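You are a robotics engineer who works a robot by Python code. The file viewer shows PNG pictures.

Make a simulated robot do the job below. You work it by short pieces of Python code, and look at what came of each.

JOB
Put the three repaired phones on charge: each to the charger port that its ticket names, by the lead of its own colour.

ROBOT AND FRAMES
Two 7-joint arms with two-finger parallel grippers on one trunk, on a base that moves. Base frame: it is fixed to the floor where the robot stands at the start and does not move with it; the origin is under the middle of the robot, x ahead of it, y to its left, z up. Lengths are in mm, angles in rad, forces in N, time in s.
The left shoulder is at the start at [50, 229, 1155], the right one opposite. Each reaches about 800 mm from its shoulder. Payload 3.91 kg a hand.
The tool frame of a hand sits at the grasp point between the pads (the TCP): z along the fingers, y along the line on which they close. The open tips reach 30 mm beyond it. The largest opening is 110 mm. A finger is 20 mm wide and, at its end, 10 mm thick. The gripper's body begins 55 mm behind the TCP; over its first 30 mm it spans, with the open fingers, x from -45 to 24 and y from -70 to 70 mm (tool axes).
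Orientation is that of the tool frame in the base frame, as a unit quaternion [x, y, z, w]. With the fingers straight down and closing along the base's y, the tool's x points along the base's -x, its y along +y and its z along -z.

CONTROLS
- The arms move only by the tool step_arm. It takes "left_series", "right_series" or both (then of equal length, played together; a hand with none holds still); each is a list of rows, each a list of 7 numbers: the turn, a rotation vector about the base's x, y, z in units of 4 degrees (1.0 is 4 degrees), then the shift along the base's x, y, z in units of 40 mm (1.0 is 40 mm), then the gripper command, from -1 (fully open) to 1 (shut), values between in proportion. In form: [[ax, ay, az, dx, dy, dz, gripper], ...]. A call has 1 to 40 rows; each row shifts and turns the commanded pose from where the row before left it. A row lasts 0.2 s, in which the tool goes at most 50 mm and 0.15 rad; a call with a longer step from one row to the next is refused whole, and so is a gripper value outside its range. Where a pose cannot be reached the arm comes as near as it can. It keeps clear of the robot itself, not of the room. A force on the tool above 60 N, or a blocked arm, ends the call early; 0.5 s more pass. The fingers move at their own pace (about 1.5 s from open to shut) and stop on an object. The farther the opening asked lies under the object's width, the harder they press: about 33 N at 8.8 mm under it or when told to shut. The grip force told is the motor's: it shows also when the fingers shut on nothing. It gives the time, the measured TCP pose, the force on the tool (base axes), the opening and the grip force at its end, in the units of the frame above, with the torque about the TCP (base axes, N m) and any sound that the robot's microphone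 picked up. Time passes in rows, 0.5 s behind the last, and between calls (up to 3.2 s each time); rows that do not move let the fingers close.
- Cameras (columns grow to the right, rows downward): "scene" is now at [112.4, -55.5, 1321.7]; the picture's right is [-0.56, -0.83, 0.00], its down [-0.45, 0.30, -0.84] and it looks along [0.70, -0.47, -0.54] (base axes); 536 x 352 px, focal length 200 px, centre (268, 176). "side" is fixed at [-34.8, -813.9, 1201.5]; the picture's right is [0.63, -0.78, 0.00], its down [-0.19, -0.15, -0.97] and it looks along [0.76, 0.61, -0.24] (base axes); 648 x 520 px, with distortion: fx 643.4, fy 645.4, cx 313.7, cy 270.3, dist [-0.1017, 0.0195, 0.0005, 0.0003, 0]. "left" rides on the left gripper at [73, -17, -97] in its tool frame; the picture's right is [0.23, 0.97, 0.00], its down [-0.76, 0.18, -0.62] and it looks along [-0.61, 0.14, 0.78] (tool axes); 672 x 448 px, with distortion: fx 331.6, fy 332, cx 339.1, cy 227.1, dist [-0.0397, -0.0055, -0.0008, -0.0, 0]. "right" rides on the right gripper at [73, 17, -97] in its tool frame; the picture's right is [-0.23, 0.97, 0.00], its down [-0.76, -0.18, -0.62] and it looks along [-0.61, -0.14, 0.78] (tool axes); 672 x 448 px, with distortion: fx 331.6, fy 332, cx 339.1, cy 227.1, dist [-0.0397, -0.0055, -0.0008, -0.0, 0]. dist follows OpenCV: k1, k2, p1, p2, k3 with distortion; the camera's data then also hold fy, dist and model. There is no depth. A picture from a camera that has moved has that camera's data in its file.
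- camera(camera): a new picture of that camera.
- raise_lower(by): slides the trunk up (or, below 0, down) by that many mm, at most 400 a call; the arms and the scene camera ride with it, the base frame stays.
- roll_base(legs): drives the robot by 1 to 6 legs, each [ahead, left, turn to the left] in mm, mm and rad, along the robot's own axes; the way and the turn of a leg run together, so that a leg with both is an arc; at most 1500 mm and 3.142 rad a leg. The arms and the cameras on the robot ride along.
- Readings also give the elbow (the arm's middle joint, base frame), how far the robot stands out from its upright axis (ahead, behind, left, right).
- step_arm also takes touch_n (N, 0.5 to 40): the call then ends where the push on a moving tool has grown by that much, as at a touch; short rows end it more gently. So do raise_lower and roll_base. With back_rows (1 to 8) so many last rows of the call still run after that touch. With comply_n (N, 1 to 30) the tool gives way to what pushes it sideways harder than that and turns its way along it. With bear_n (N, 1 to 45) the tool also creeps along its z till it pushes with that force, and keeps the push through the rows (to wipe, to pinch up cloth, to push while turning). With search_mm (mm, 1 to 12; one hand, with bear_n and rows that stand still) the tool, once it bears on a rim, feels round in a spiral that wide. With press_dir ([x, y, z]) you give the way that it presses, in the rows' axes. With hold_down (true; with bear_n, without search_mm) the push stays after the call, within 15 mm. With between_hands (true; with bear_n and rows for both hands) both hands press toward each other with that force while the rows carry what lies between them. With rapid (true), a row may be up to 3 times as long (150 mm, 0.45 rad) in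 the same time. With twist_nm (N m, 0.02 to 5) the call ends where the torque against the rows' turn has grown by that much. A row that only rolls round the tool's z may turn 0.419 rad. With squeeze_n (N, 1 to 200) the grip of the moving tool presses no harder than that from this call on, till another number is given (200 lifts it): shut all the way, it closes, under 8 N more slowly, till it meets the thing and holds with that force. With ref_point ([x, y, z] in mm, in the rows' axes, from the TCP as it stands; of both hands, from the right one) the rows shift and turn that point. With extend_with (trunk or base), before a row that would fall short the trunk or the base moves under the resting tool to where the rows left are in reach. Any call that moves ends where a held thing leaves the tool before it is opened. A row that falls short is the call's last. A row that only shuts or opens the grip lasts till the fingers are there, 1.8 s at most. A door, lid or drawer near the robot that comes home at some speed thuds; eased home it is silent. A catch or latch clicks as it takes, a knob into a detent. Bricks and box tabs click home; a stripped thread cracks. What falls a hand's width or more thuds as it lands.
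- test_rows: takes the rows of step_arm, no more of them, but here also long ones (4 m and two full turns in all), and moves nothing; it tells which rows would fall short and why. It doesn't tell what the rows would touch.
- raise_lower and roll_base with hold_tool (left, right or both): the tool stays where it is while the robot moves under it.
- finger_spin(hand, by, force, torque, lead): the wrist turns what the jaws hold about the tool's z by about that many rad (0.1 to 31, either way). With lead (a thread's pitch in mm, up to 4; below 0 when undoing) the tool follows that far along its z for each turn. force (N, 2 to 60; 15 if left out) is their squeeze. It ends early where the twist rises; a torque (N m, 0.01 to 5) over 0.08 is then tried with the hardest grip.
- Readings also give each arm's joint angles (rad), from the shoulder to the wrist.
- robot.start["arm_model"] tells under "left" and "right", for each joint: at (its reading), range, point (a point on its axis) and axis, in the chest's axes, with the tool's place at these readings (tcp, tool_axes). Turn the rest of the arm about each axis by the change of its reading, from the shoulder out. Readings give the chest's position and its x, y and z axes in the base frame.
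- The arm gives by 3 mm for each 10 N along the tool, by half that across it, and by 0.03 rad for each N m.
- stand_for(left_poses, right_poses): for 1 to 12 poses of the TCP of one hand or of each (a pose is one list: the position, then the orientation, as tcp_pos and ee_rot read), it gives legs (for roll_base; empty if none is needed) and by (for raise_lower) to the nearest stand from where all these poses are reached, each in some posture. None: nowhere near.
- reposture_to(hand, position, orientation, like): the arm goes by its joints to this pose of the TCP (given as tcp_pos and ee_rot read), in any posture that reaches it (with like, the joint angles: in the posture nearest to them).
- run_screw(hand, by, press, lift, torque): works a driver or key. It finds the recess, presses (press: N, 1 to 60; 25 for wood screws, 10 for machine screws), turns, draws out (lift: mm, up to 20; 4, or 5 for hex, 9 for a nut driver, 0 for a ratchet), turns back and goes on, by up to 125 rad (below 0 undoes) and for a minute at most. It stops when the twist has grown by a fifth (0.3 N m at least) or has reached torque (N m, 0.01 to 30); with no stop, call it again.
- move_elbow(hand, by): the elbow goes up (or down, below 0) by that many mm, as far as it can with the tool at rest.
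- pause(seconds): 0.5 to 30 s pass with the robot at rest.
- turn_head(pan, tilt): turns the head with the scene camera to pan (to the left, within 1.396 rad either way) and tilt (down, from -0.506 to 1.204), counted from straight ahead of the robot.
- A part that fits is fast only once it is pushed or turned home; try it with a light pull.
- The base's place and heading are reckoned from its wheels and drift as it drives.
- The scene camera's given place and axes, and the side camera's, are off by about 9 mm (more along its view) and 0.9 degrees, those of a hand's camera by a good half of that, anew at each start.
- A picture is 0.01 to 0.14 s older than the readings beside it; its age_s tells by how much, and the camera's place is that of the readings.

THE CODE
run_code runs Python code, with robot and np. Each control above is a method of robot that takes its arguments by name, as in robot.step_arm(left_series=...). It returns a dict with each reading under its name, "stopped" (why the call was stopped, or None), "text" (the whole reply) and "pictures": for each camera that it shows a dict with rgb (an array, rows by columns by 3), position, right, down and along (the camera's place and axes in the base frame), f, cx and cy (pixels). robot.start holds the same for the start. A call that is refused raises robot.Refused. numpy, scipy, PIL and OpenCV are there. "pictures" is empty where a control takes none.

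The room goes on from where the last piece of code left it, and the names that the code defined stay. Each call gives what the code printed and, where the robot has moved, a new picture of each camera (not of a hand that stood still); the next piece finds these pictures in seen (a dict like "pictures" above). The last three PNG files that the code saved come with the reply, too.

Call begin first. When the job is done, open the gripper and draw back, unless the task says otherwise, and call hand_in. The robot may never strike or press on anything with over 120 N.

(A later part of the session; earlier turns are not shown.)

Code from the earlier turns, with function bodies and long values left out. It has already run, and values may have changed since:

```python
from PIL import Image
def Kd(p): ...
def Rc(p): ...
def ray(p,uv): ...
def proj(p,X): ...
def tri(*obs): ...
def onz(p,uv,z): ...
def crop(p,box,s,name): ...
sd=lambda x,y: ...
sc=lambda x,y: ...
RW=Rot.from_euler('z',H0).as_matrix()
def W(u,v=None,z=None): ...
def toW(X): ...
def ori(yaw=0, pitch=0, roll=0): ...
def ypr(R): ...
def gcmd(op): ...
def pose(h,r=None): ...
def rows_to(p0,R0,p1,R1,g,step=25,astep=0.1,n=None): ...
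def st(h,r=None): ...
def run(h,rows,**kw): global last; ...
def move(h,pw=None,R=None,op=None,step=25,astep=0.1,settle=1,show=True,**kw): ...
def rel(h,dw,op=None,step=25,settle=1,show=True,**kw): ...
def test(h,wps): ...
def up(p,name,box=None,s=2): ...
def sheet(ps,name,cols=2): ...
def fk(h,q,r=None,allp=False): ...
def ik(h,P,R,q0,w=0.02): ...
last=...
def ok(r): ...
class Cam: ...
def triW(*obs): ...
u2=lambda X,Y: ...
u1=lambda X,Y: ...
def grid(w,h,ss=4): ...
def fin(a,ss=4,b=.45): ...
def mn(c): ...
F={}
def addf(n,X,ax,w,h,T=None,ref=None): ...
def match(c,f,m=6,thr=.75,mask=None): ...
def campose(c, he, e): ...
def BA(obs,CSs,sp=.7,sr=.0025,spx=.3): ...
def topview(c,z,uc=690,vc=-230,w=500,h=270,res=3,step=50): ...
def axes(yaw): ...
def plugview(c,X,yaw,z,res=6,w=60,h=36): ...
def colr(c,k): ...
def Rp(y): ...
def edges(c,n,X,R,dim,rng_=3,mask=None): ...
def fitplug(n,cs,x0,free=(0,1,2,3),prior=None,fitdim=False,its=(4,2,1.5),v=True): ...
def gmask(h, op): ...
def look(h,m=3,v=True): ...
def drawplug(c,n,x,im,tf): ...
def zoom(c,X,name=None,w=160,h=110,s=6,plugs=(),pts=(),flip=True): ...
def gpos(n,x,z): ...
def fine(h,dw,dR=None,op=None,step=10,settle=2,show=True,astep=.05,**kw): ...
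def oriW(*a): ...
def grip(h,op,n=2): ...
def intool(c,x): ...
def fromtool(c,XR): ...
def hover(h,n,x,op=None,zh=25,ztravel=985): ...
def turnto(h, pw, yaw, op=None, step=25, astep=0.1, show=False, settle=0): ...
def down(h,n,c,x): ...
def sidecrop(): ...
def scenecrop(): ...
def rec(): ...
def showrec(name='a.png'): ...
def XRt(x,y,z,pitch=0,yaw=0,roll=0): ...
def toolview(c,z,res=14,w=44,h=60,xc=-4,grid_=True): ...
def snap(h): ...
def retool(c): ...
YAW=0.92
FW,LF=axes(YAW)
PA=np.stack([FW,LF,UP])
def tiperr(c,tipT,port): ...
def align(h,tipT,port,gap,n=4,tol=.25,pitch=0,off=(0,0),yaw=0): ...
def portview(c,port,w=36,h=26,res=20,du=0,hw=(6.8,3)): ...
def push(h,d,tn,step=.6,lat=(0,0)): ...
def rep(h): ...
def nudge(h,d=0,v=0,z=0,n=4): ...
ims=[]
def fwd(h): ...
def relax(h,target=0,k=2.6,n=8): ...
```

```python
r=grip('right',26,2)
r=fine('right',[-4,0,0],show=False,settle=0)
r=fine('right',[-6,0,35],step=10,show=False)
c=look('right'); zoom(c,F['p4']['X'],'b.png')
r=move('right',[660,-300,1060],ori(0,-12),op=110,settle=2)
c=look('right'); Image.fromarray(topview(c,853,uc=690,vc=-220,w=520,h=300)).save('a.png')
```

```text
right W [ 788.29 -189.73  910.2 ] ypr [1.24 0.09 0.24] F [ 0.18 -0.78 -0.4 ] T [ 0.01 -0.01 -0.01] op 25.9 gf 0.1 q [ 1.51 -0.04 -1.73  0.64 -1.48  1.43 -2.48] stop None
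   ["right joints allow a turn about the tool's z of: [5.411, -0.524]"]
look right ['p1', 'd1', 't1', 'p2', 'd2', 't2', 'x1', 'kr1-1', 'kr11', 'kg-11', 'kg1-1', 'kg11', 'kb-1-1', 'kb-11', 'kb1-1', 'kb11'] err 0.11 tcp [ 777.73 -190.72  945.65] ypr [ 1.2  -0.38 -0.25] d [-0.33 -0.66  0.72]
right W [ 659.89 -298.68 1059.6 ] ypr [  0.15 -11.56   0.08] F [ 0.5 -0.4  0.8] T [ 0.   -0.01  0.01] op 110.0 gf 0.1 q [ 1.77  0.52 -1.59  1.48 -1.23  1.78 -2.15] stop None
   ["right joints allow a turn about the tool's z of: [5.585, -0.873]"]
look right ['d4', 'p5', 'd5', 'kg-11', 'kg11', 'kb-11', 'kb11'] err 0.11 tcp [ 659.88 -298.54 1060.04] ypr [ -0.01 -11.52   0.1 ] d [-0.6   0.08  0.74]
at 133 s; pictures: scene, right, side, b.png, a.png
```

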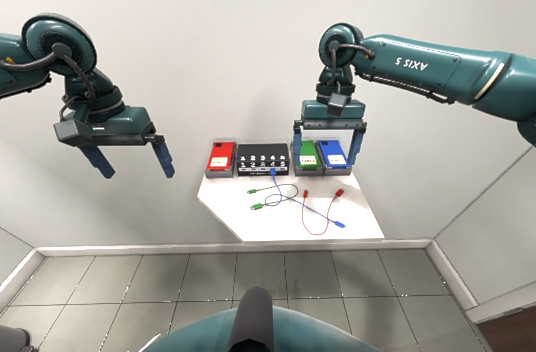

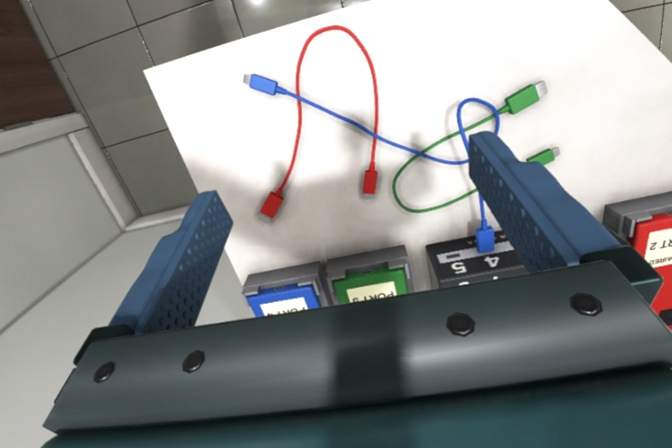

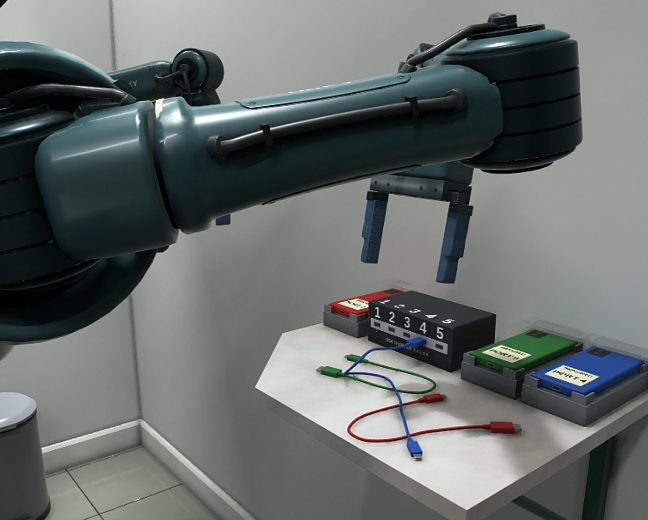

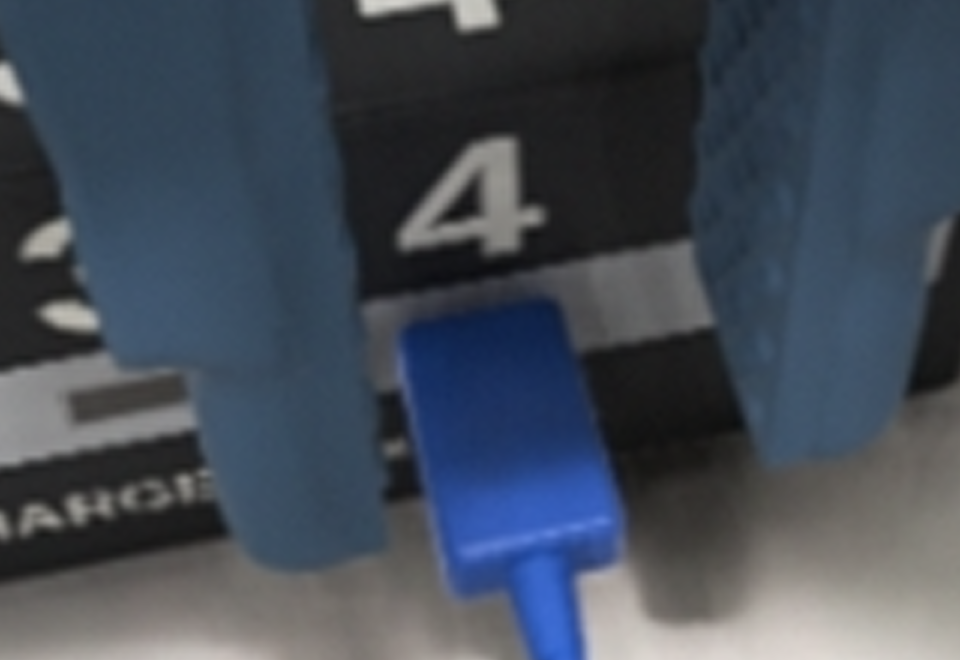

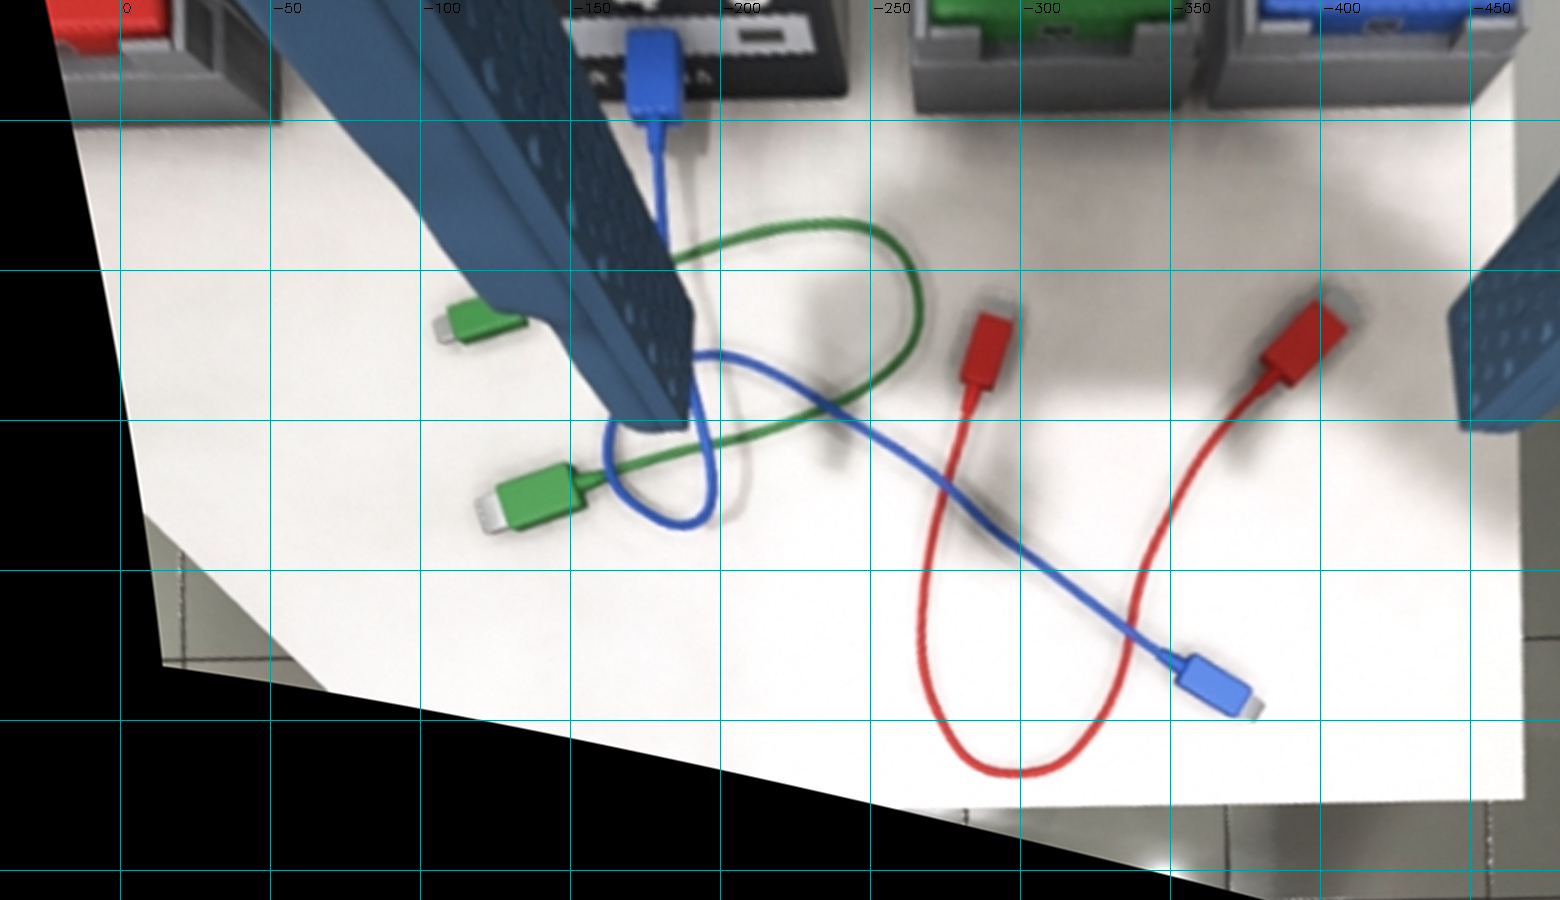

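```python
DIM={'A':np.array([25.,15.4,7.6]),'C':np.array([23.2,11.6,6.8])}
x=fitplug('bC',[c],[611.7,-364.4,854.5,-124,0,0],free=(0,1,3))
c,x=hover('right','bC',x)
c0,x0=down('right','bC',c,x)
r=grip('right',0,3)
r=fine('right',[0,0,25])
c2=look('right')
Image.fromarray(np.hstack([toolview(c0,22.6),toolview(c2,22.6)])).save('a.png')
```

```text
bC [ 611.34 -364.04  854.5  -121.25    0.      0.     23.2    11.6     6.8 ] views 1 pts 41 rms 0.12
look right [] err None tcp [ 613.72 -361.85  906.88] ypr [-121.03    0.15   -0.02] d [0. 0. 0.]
bC [ 610.03 -366.69  854.5  -120.81    0.      0.     23.2    11.6     6.8 ] views 1 pts 68 rms 0.13
right W [ 610.34 -362.53  880.7 ] ypr [-121.04    0.03    0.36] F [ 0.41 -0.01 -0.4 ] T [-0.01  0.02 -0.03] op 25.6 gf 0.0 q [ 1.64  0.81 -1.92  1.92 -1.64  1.27  0.08] stop stopped in row 9 (right hand): the force on the tool changed by as much as was asked; the commanded pose now lies on the row's line, as far along as the tool got
   ["right joints allow a turn about the tool's z of: [2.967, -2.967]", "stopped in row 9 (right hand): the force on the tool changed by as much as was asked; the commanded pose now lies on the row's line, as far along as the tool got"]
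look right [] err None tcp [ 611.04 -361.92  879.  ] ypr [-121.06    0.08    0.24] d [0. 0. 0.]
bC [ 610.39 -364.88  854.5  -120.51    0.      0.     23.2    11.6     6.8 ] views 1 pts 78 rms 0.22
in tool [-2.84  0.88 24.51]
right W [ 610.31 -362.43  880.8 ] ypr [-121.04    0.03    0.36] F [-0.57  0.69  0.  ] T [-0.03 -0.01  0.  ] op 11.3 gf 32.7 q [ 1.64  0.81 -1.92  1.92 -1.64  1.27  0.08] stop None
   ["right joints allow a turn about the tool's z of: [2.967, -2.967]"]
right W [ 611.1  -361.84  905.7 ] ypr [-121.04    0.03    0.36] F [-0.48  0.3   0.  ] T [-0.   -0.03 -0.04] op 11.3 gf 32.7 q [ 1.68  0.83 -1.89  1.94 -1.59  1.32  0.08] stop None
   ["right joints allow a turn about the tool's z of: [2.793, -2.967]"]
look right [] err None tcp [ 609.88 -361.48  905.95] ypr [-121.02   -0.04    0.24] d [0. 0. 0.]
at 144 s; pictures: scene, right, side, a.png
```

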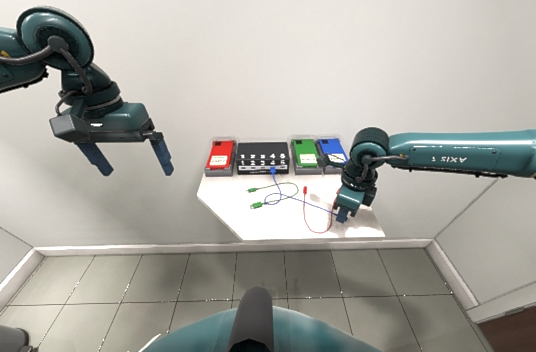

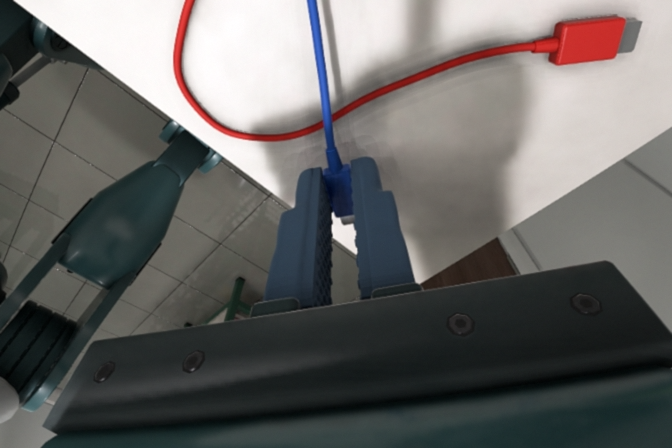

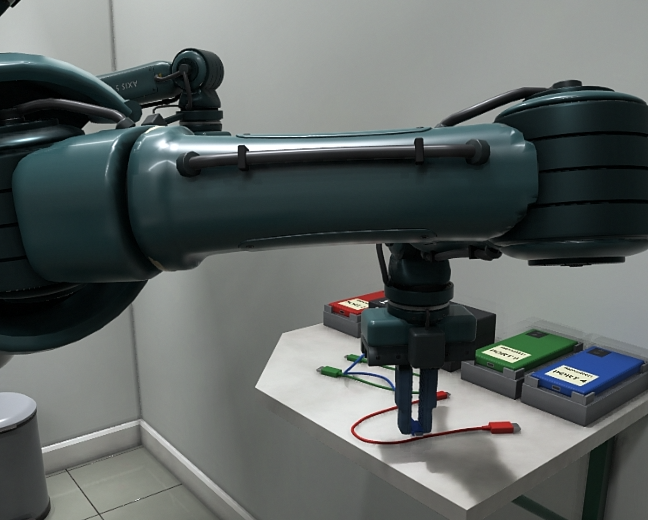

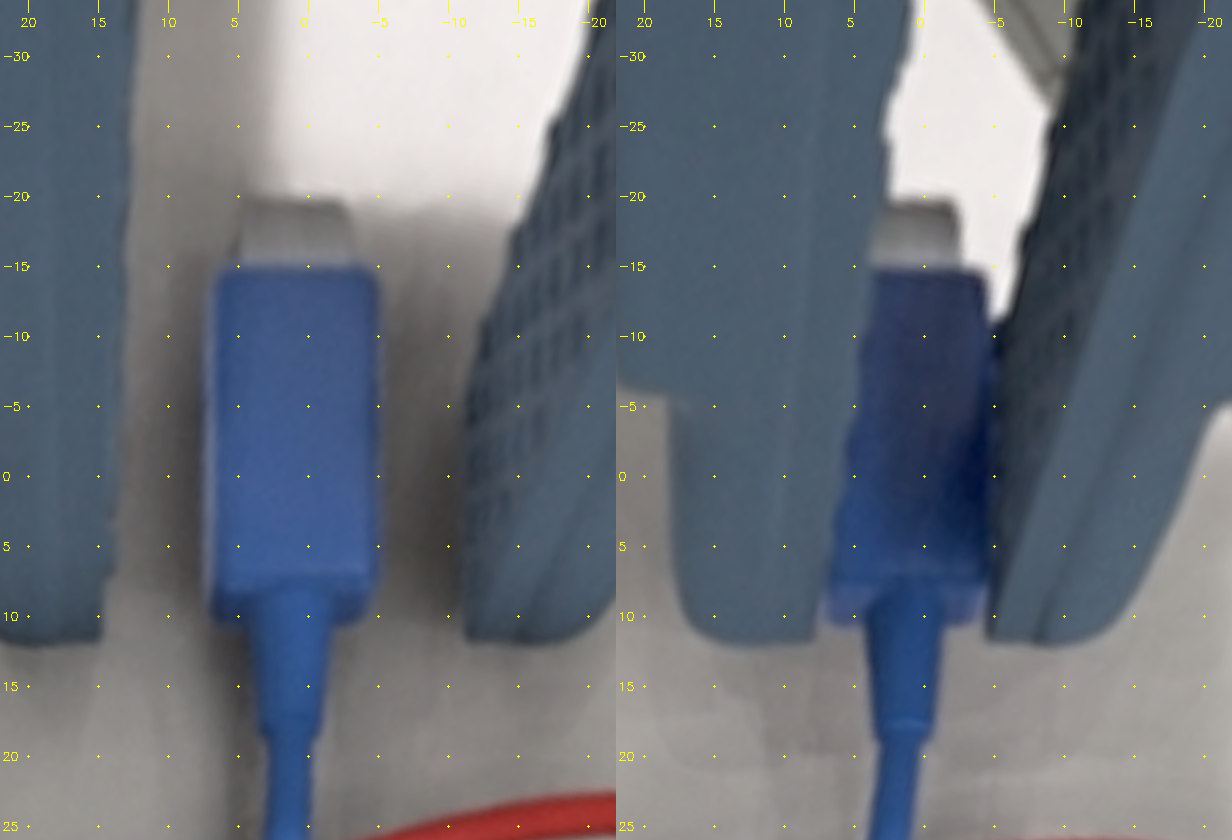

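```python
turnto('right',[590,-400,960],-115,step=10,settle=1); rec()
turnto('right',[580,-450,965],-105,step=10,settle=1,show=True); rec()
turnto('right',[575,-485,965],-100,step=8,settle=1,show=True); rec()
showrec()
```

```text
right W [ 581.17 -450.09  963.8 ] ypr [-105.24   -0.26    0.02] F [-0.46 -0.21 -0.2 ] T [-0.03 -0.02  0.02] op 11.3 gf 32.5 q [ 1.79  1.15 -1.83  2.06 -1.51  1.48 -0.41] stop None
   ["right joints allow a turn about the tool's z of: [3.316, -2.618]"]
right W [ 577.1  -485.63  966.  ] ypr [-100.19   -0.      0.  ] F [ 0.52 -0.91  0.  ] T [ 0.02 -0.01  0.  ] op 11.3 gf 32.8 q [ 1.8   1.25 -1.84  2.06 -1.53  1.49 -0.59] stop None
   ["right joints allow a turn about the tool's z of: [3.491, -2.269]"]
at 149 s; pictures: scene, right, side, a.png
```

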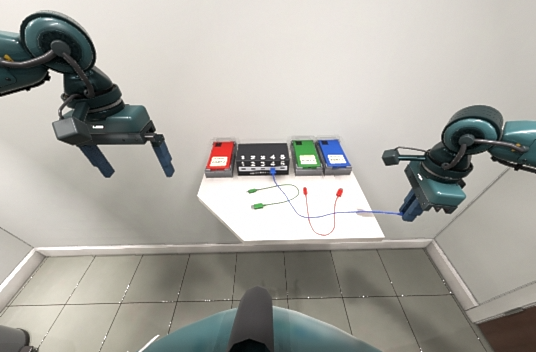

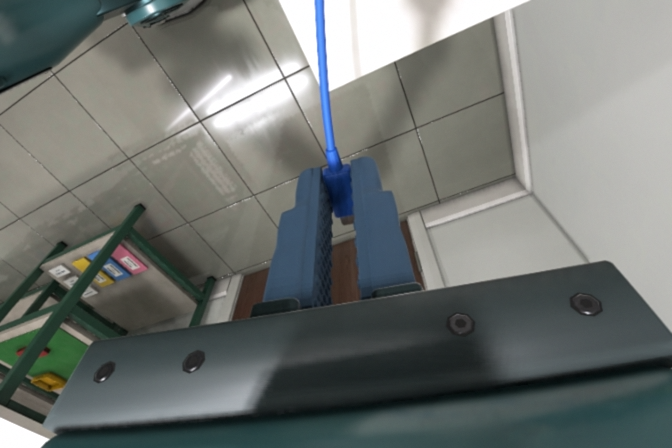

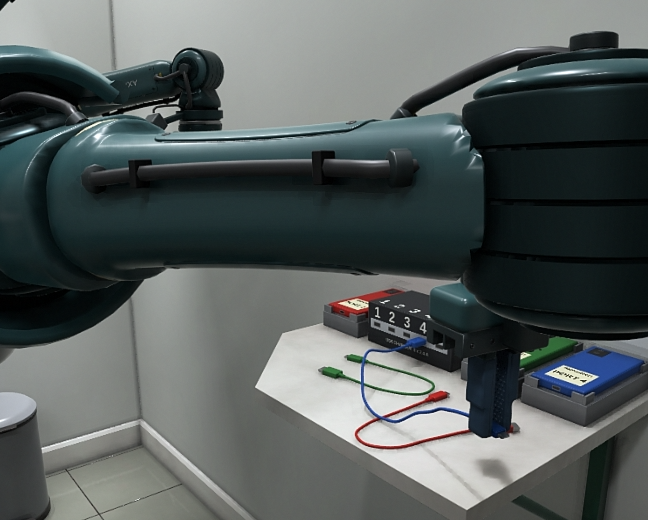

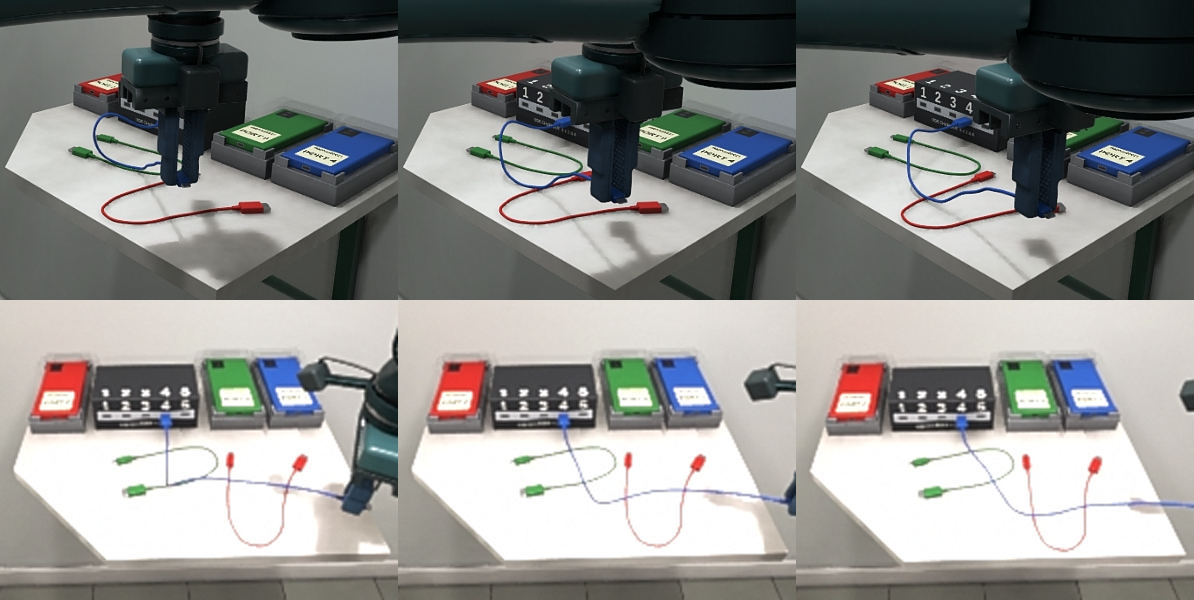

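```python
turnto('right',[620,-450,950],-60,step=12,settle=1); rec()
turnto('right',[700,-425,935],-15,step=12,settle=1); rec()
turnto('right',[770,-408,912],1,step=10,settle=2,show=True); rec()
showrec()
tipT=np.array([-21.7,1.0,26.2]); PORT='blue'
c=rep('right'); print([o[0] for o in c.ob])
Image.fromarray(np.hstack([portview(c,PORT),toolview(c,22.6)[:520]])).save('b.png')
```

```text
right W [ 769.75 -408.48  910.3 ] ypr [0.78 0.23 0.02] F [ 0.38 -0.32 -0.2 ] T [0.02 0.01 0.  ] op 11.3 gf 32.7 q [ 1.61  0.58 -1.81  1.15 -1.46  1.38 -2.59] stop None
   ["right joints allow a turn about the tool's z of: [5.585, -0.349]"]
tip [-17.73   0.38  -0.19] ypr [0.81 0.22 0.06] 3 F [ 0.38 -0.33 -0.2 ] T [0.02 0.01 0.  ] op 11.3 | stop:  []
['green', 'kg-11', 'kg11']
at 155 s; pictures: scene, right, side, a.png, b.png
```

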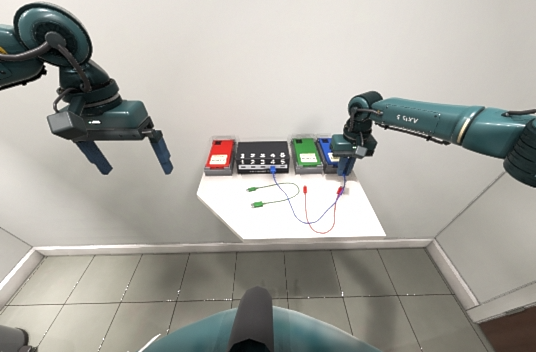

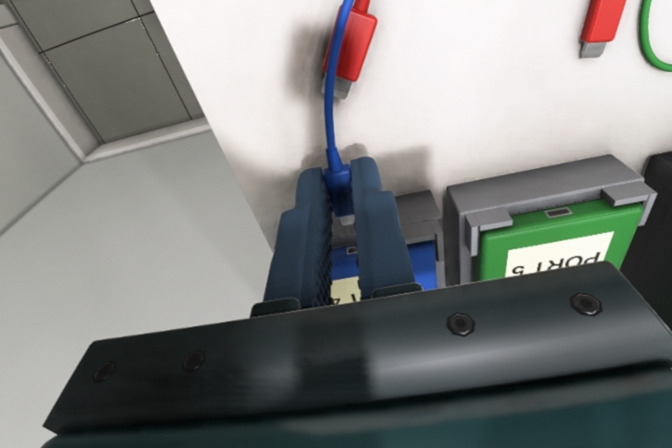

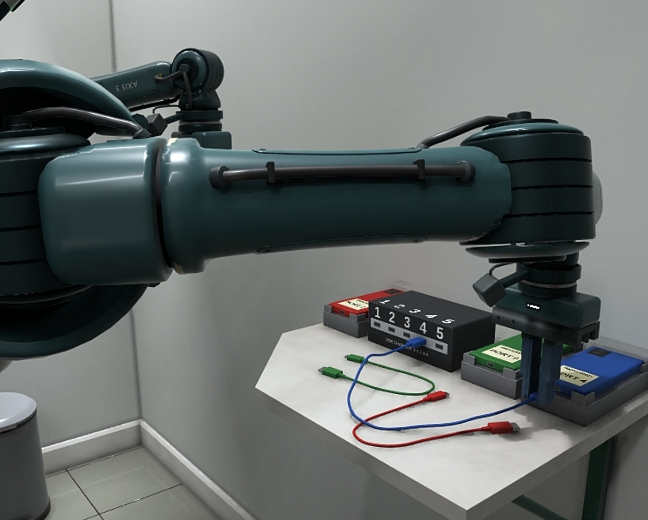

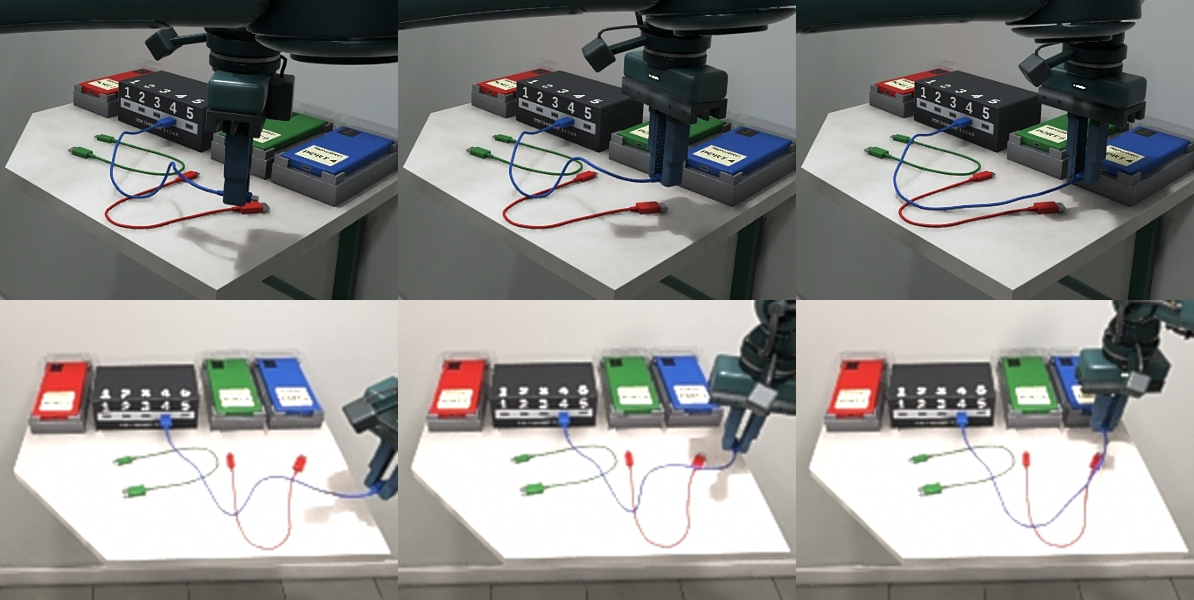

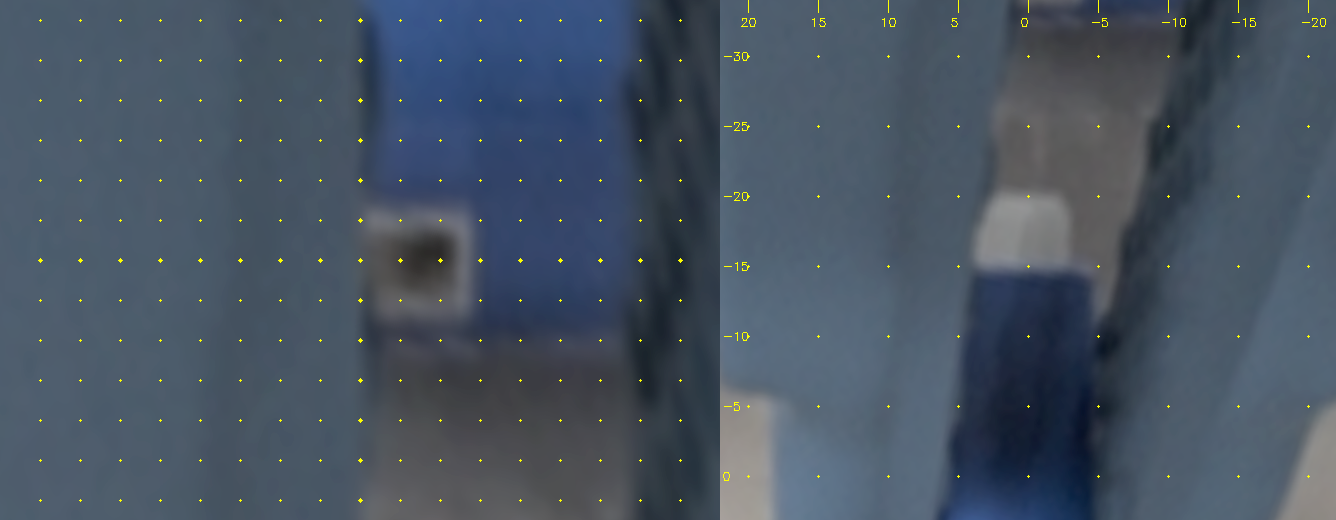

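```python
def approach(h,gap=2.5,n=3,tol=.3):
    c=look(h,v=False); e=tiperr(c,tipT,PORT); a=ypr(RW@c.Rt)
    dR=oriW(YAW,0)@c.Rt.T
    if abs(a-[YAW,0,0]).max()<.4: dR=np.eye(3)
    fine(h,PA.T@(np.array([-gap-3,0,0])-e)-(dR@c.Rt@tipT-c.Rt@tipT),dR,step=4,show=False); c=rep(h)
    for i in range(n):
        e=tiperr(c,tipT,PORT); d=np.array([-gap,0,0])-e
        if abs(d[1:]).max()<tol and d[0]<1: break
        d[0]=np.clip(d[0],0,1.6); d[1:]*=.6
        fine(h,PA.T@d,step=1,show=False); c=rep(h)
    return c
c=approach('right')
ims=[portview(c,PORT,res=16)]
for i in range(3):
    c=nudge('right',1.3,n=3); ims.append(portview(c,PORT,res=16))
    if np.linalg.norm(last['right_contact_force'])>4: break
Image.fromarray(np.hstack(ims[-3:])).save('a.png')
```

```text
tip [-5.18 -0.24 -0.31] ypr [0.85 0.14 0.06] 3 F [-0.23 -0.36  0.4 ] T [ 0.02 -0.03 -0.03] op 11.3 | stop:  []
tip [-3.57  0.5  -0.  ] ypr [0.81 0.11 0.02] 3 F [1.35 0.39 0.6 ] T [ 0.02 -0.03  0.01] op 11.3 | stop:  []
tip [-3.   -0.68  0.27] ypr [ 0.72  0.12 -0.05] 3 F [ 0.4  -0.43 -0.3 ] T [0.01 0.   0.04] op 11.3 | stop:  []
tip [-3.   -0.66  0.36] ypr [ 0.73  0.13 -0.05] 3 F [-0.38  0.84 -0.7 ] T [-0.01 -0.   -0.01] op 11.3 | stop:  []
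tip [-0.59  0.38 -0.49] ypr [0.89 0.06 0.03] 3 F [ 0.1   0.02 -1.  ] T [ 0.    0.   -0.06] op 11.3 | stop:  []
tip [ 0.44  0.33 -0.88] ypr [0.94 0.04 0.07] 3 F [-0.45  1.13  0.  ] T [0.03 0.03 0.  ] op 11.3 | stop:  []
tip [ 0.28 -0.63 -0.19] ypr [0.71 0.01 0.03] 3 F [-2.6  -0.76 -0.6 ] T [0.   0.09 0.  ] op 11.3 | stop:  []
at 163 s; pictures: scene, right, side, a.png
```

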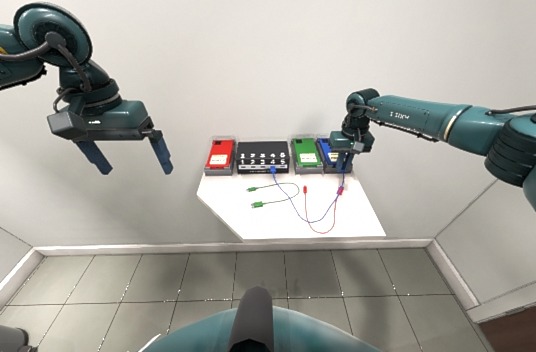

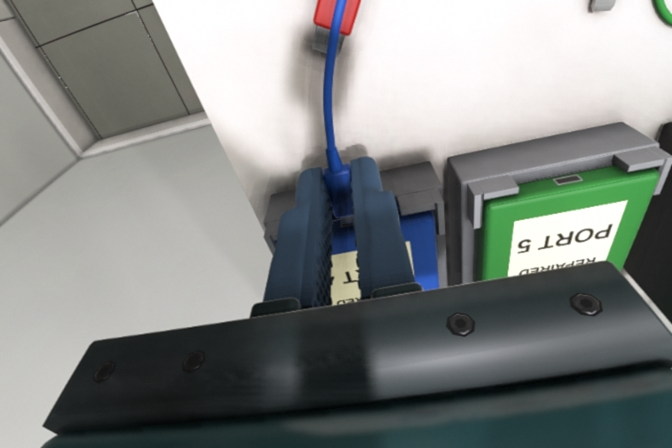

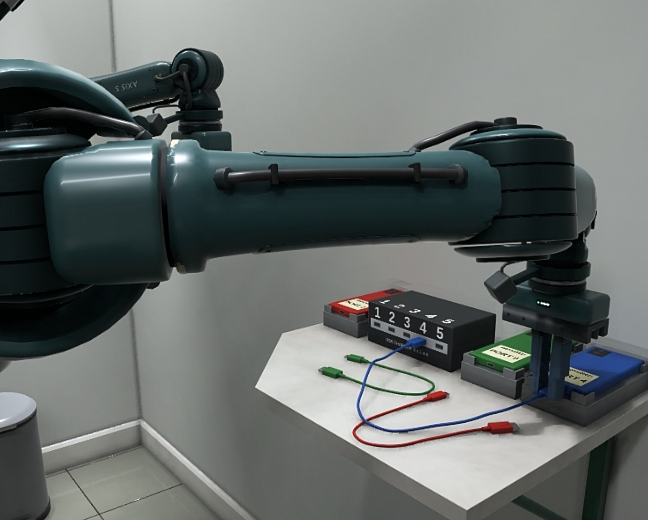

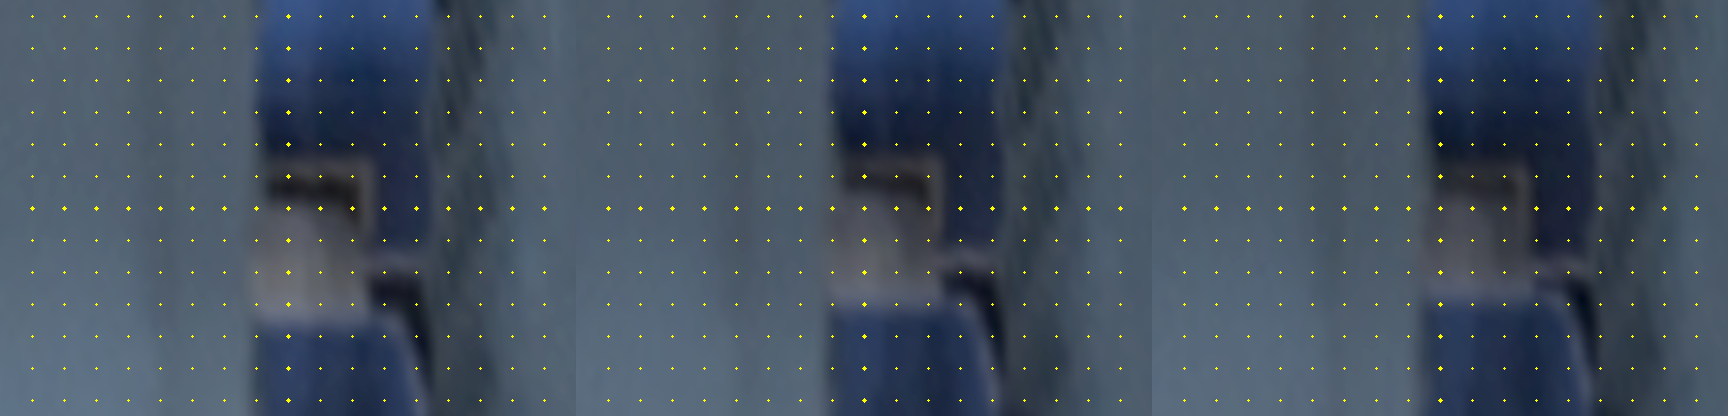

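```python
ims=[]
for i in range(3):
    c=nudge('right',1.1,n=3); ims.append(portview(c,PORT,res=16))
    if np.linalg.norm(last['right_contact_force'])>8: break
Image.fromarray(np.hstack(ims[-3:])).save('a.png')
```

```text
tip [ 1.26 -0.61 -0.48] ypr [ 0.81 -0.06  0.1 ] 3 F [-4.37  0.8   0.1 ] T [0.02 0.11 0.02] op 11.3 | stop:  []
tip [ 1.8  -0.57 -0.15] ypr [ 0.71 -0.29 -0.02] 3 F [-7.56  0.42  0.8 ] T [0.04 0.17 0.  ] op 11.3 | stop:  []
tip [ 2.37 -0.46 -0.18] ypr [ 0.84 -0.35 -0.05] 3 F [-8.36  0.35  0.8 ] T [-0.01  0.21  0.02] op 11.3 | stop:  []
at 167 s; pictures: scene, side, a.png
```

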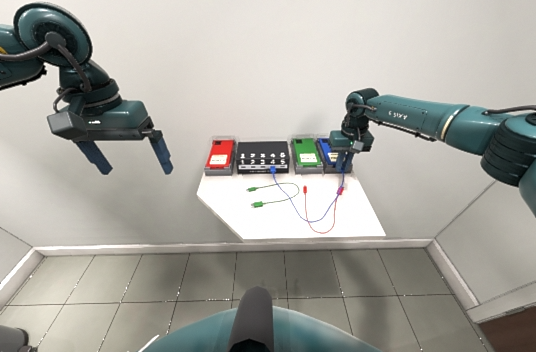

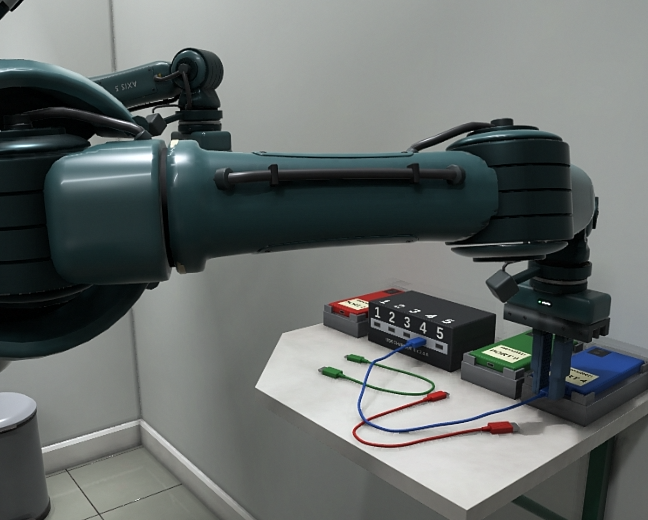

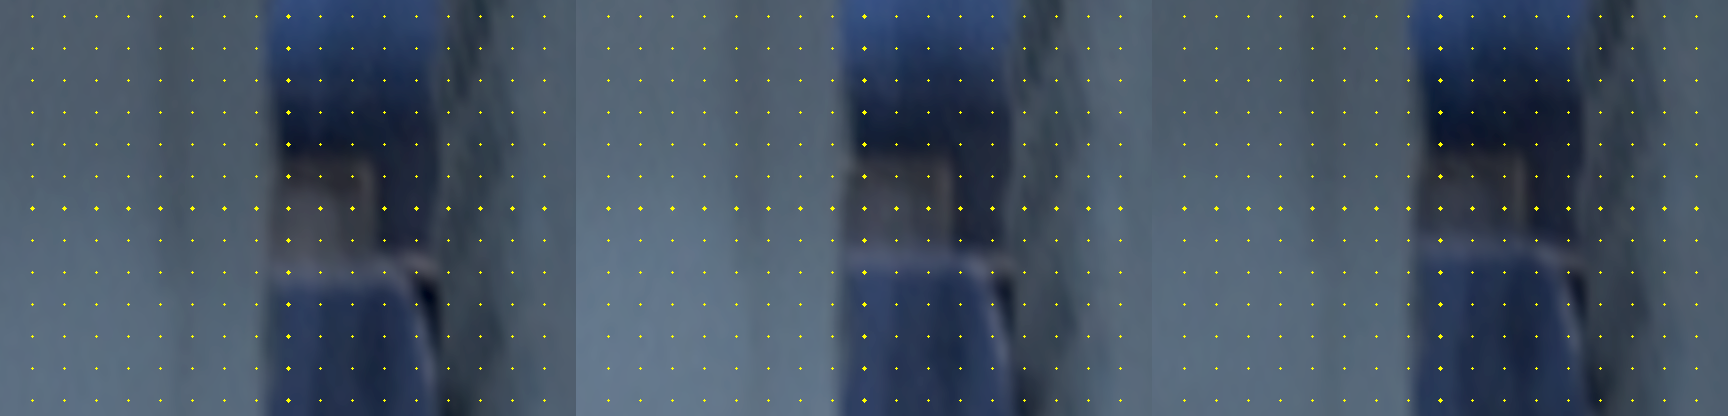

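```python
def seat(h,fmax=15,n=10):
    ims=[]
    for i in range(n):
        c=nudge(h,1.1,n=3); ims.append(portview(c,PORT,res=12))
        if np.linalg.norm(last[h+'_contact_force'])>fmax: break
    Image.fromarray(np.hstack(ims[-4:])).save('a.png'); return c
c=seat('right',14.5)
```

```text
tip [ 3.26 -0.26 -0.06] ypr [ 0.86 -0.6  -0.08] 3 F [-9.53  0.1   1.  ] T [-0.    0.25 -0.03] op 11.3 | stop:  []
tip [ 3.42 -0.24 -0.05] ypr [ 0.86 -0.63 -0.1 ] 3 F [-9.86 -0.28  0.4 ] T [ 0.01  0.27 -0.01] op 11.3 | stop:  []
tip [ 5.55 -0.19 -0.22] ypr [ 0.87 -0.31  0.01] 3 F [-8.   -1.31  0.1 ] T [-0.05  0.22 -0.04] op 11.3 | stop:  ['heard: snap']
tip [ 6.69 -0.2  -0.26] ypr [ 0.85 -0.59  0.01] 3 F [-10.43   0.93   0.6 ] T [-0.01  0.28  0.04] op 11.3 | stop:  []
tip [ 6.53 -0.21 -0.3 ] ypr [ 0.77 -0.8   0.02] 3 F [-12.    -0.33   0.4 ] T [-0.01  0.34  0.02] op 11.3 | stop:  []
tip [ 6.68 -0.19 -0.24] ypr [ 0.85 -0.88 -0.07] 3 F [-14.82   0.9   -0.1 ] T [0.02 0.37 0.03] op 11.3 | stop:  []
at 175 s; pictures: scene, right, side, a.png
```

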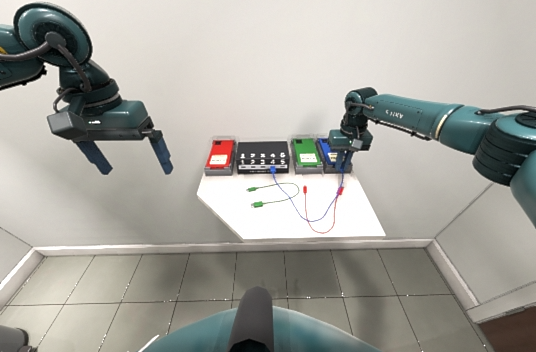

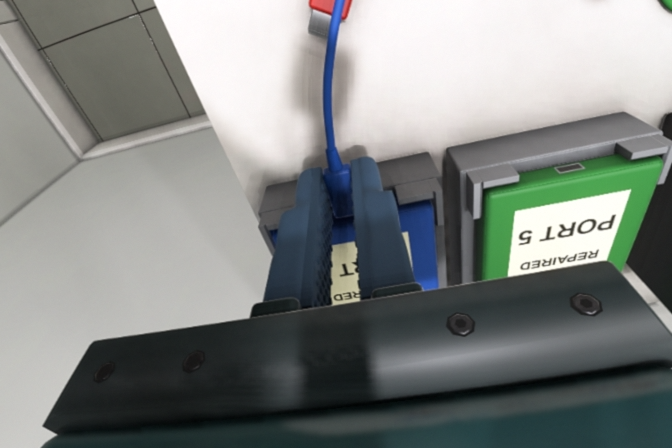

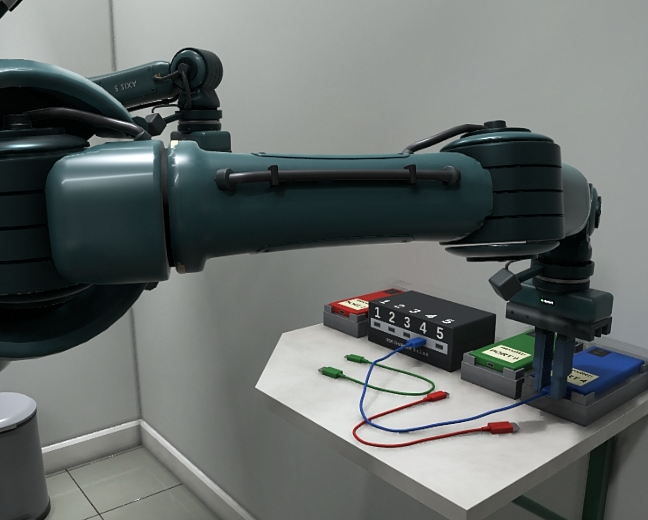

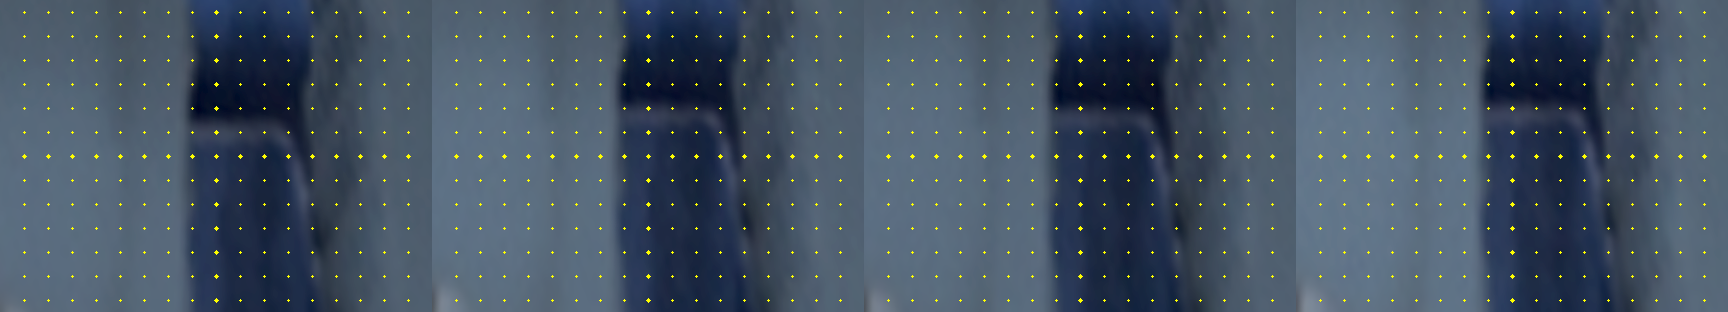

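```python
relax('right',1.5)
r=grip('right',22,2)
r=fine('right',[-4,0,2],show=False,settle=0)
r=fine('right',[-6,0,35],step=10,show=False)
c=look('right'); zoom(c,F['blue']['X'],'b.png')
r=move('right',[660,-290,1060],ori(0,-12),op=110,settle=2)
c=look('right'); Image.fromarray(topview(c,853,uc=690,vc=-220,w=520,h=300)).save('a.png')
```

```text
tip [ 6.83 -0.13 -0.39] ypr [ 0.84 -0.38  0.01] 3 F [-8.3   0.06 -0.2 ] T [0.02 0.17 0.  ] op 11.3 | stop:  []
tip [ 6.54 -0.31 -0.01] ypr [ 0.82  0.15 -0.02] 3 F [-0.34  0.64 -0.6 ] T [-0.    0.02  0.03] op 11.3 | stop:  []
tip [ 6.49 -0.35  0.02] ypr [ 0.83  0.16 -0.02] 3 F [ 0.4   1.01 -0.4 ] T [ 0.03  0.01 -0.01] op 11.3 | stop:  []
tip [ 5.85 -0.36  0.12] ypr [ 0.82  0.16 -0.05] 3 F [ 1.41  0.1  -0.9 ] T [ 0.   -0.05  0.02] op 11.3 | stop:  []
right W [ 792.78 -407.76  909.6 ] ypr [ 0.89  0.24 -0.09] F [-0.39 -0.09  0.7 ] T [ 0.03  0.01 -0.02] op 22.2 gf 0.0 q [ 1.58  0.5  -1.79  0.98 -1.44  1.4  -2.68] stop None
   ["right joints allow a turn about the tool's z of: [5.76, -0.175]"]
look right ['green', 'kg-1-1', 'kg-11', 'kg1-1', 'kg11', 'kb1-1'] err 0.14 tcp [ 782.54 -409.17  948.03] ypr [ 0.86  0.3  -0.02] d [ 0.54 -0.75  0.37]
right W [ 662.3  -289.18 1059.2 ] ypr [ -0.2  -12.03   0.1 ] F [0. 0. 0.] T [ 0.01 -0.01  0.01] op 109.6 gf 0.1 q [ 1.85  0.48 -1.7   1.44 -1.15  1.73 -2.17] stop None
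   ["right joints allow a turn about the tool's z of: [5.585, -0.873]"]
look right ['d4', 'p5', 'd5', 'kg-11', 'kg11', 'kb-11', 'kb11'] err 0.08 tcp [ 662.45 -290.43 1059.89] ypr [  0.11 -12.11   0.25] d [-0.09  0.87  0.47]
at 186 s; pictures: scene, right, side, b.png, a.png
```

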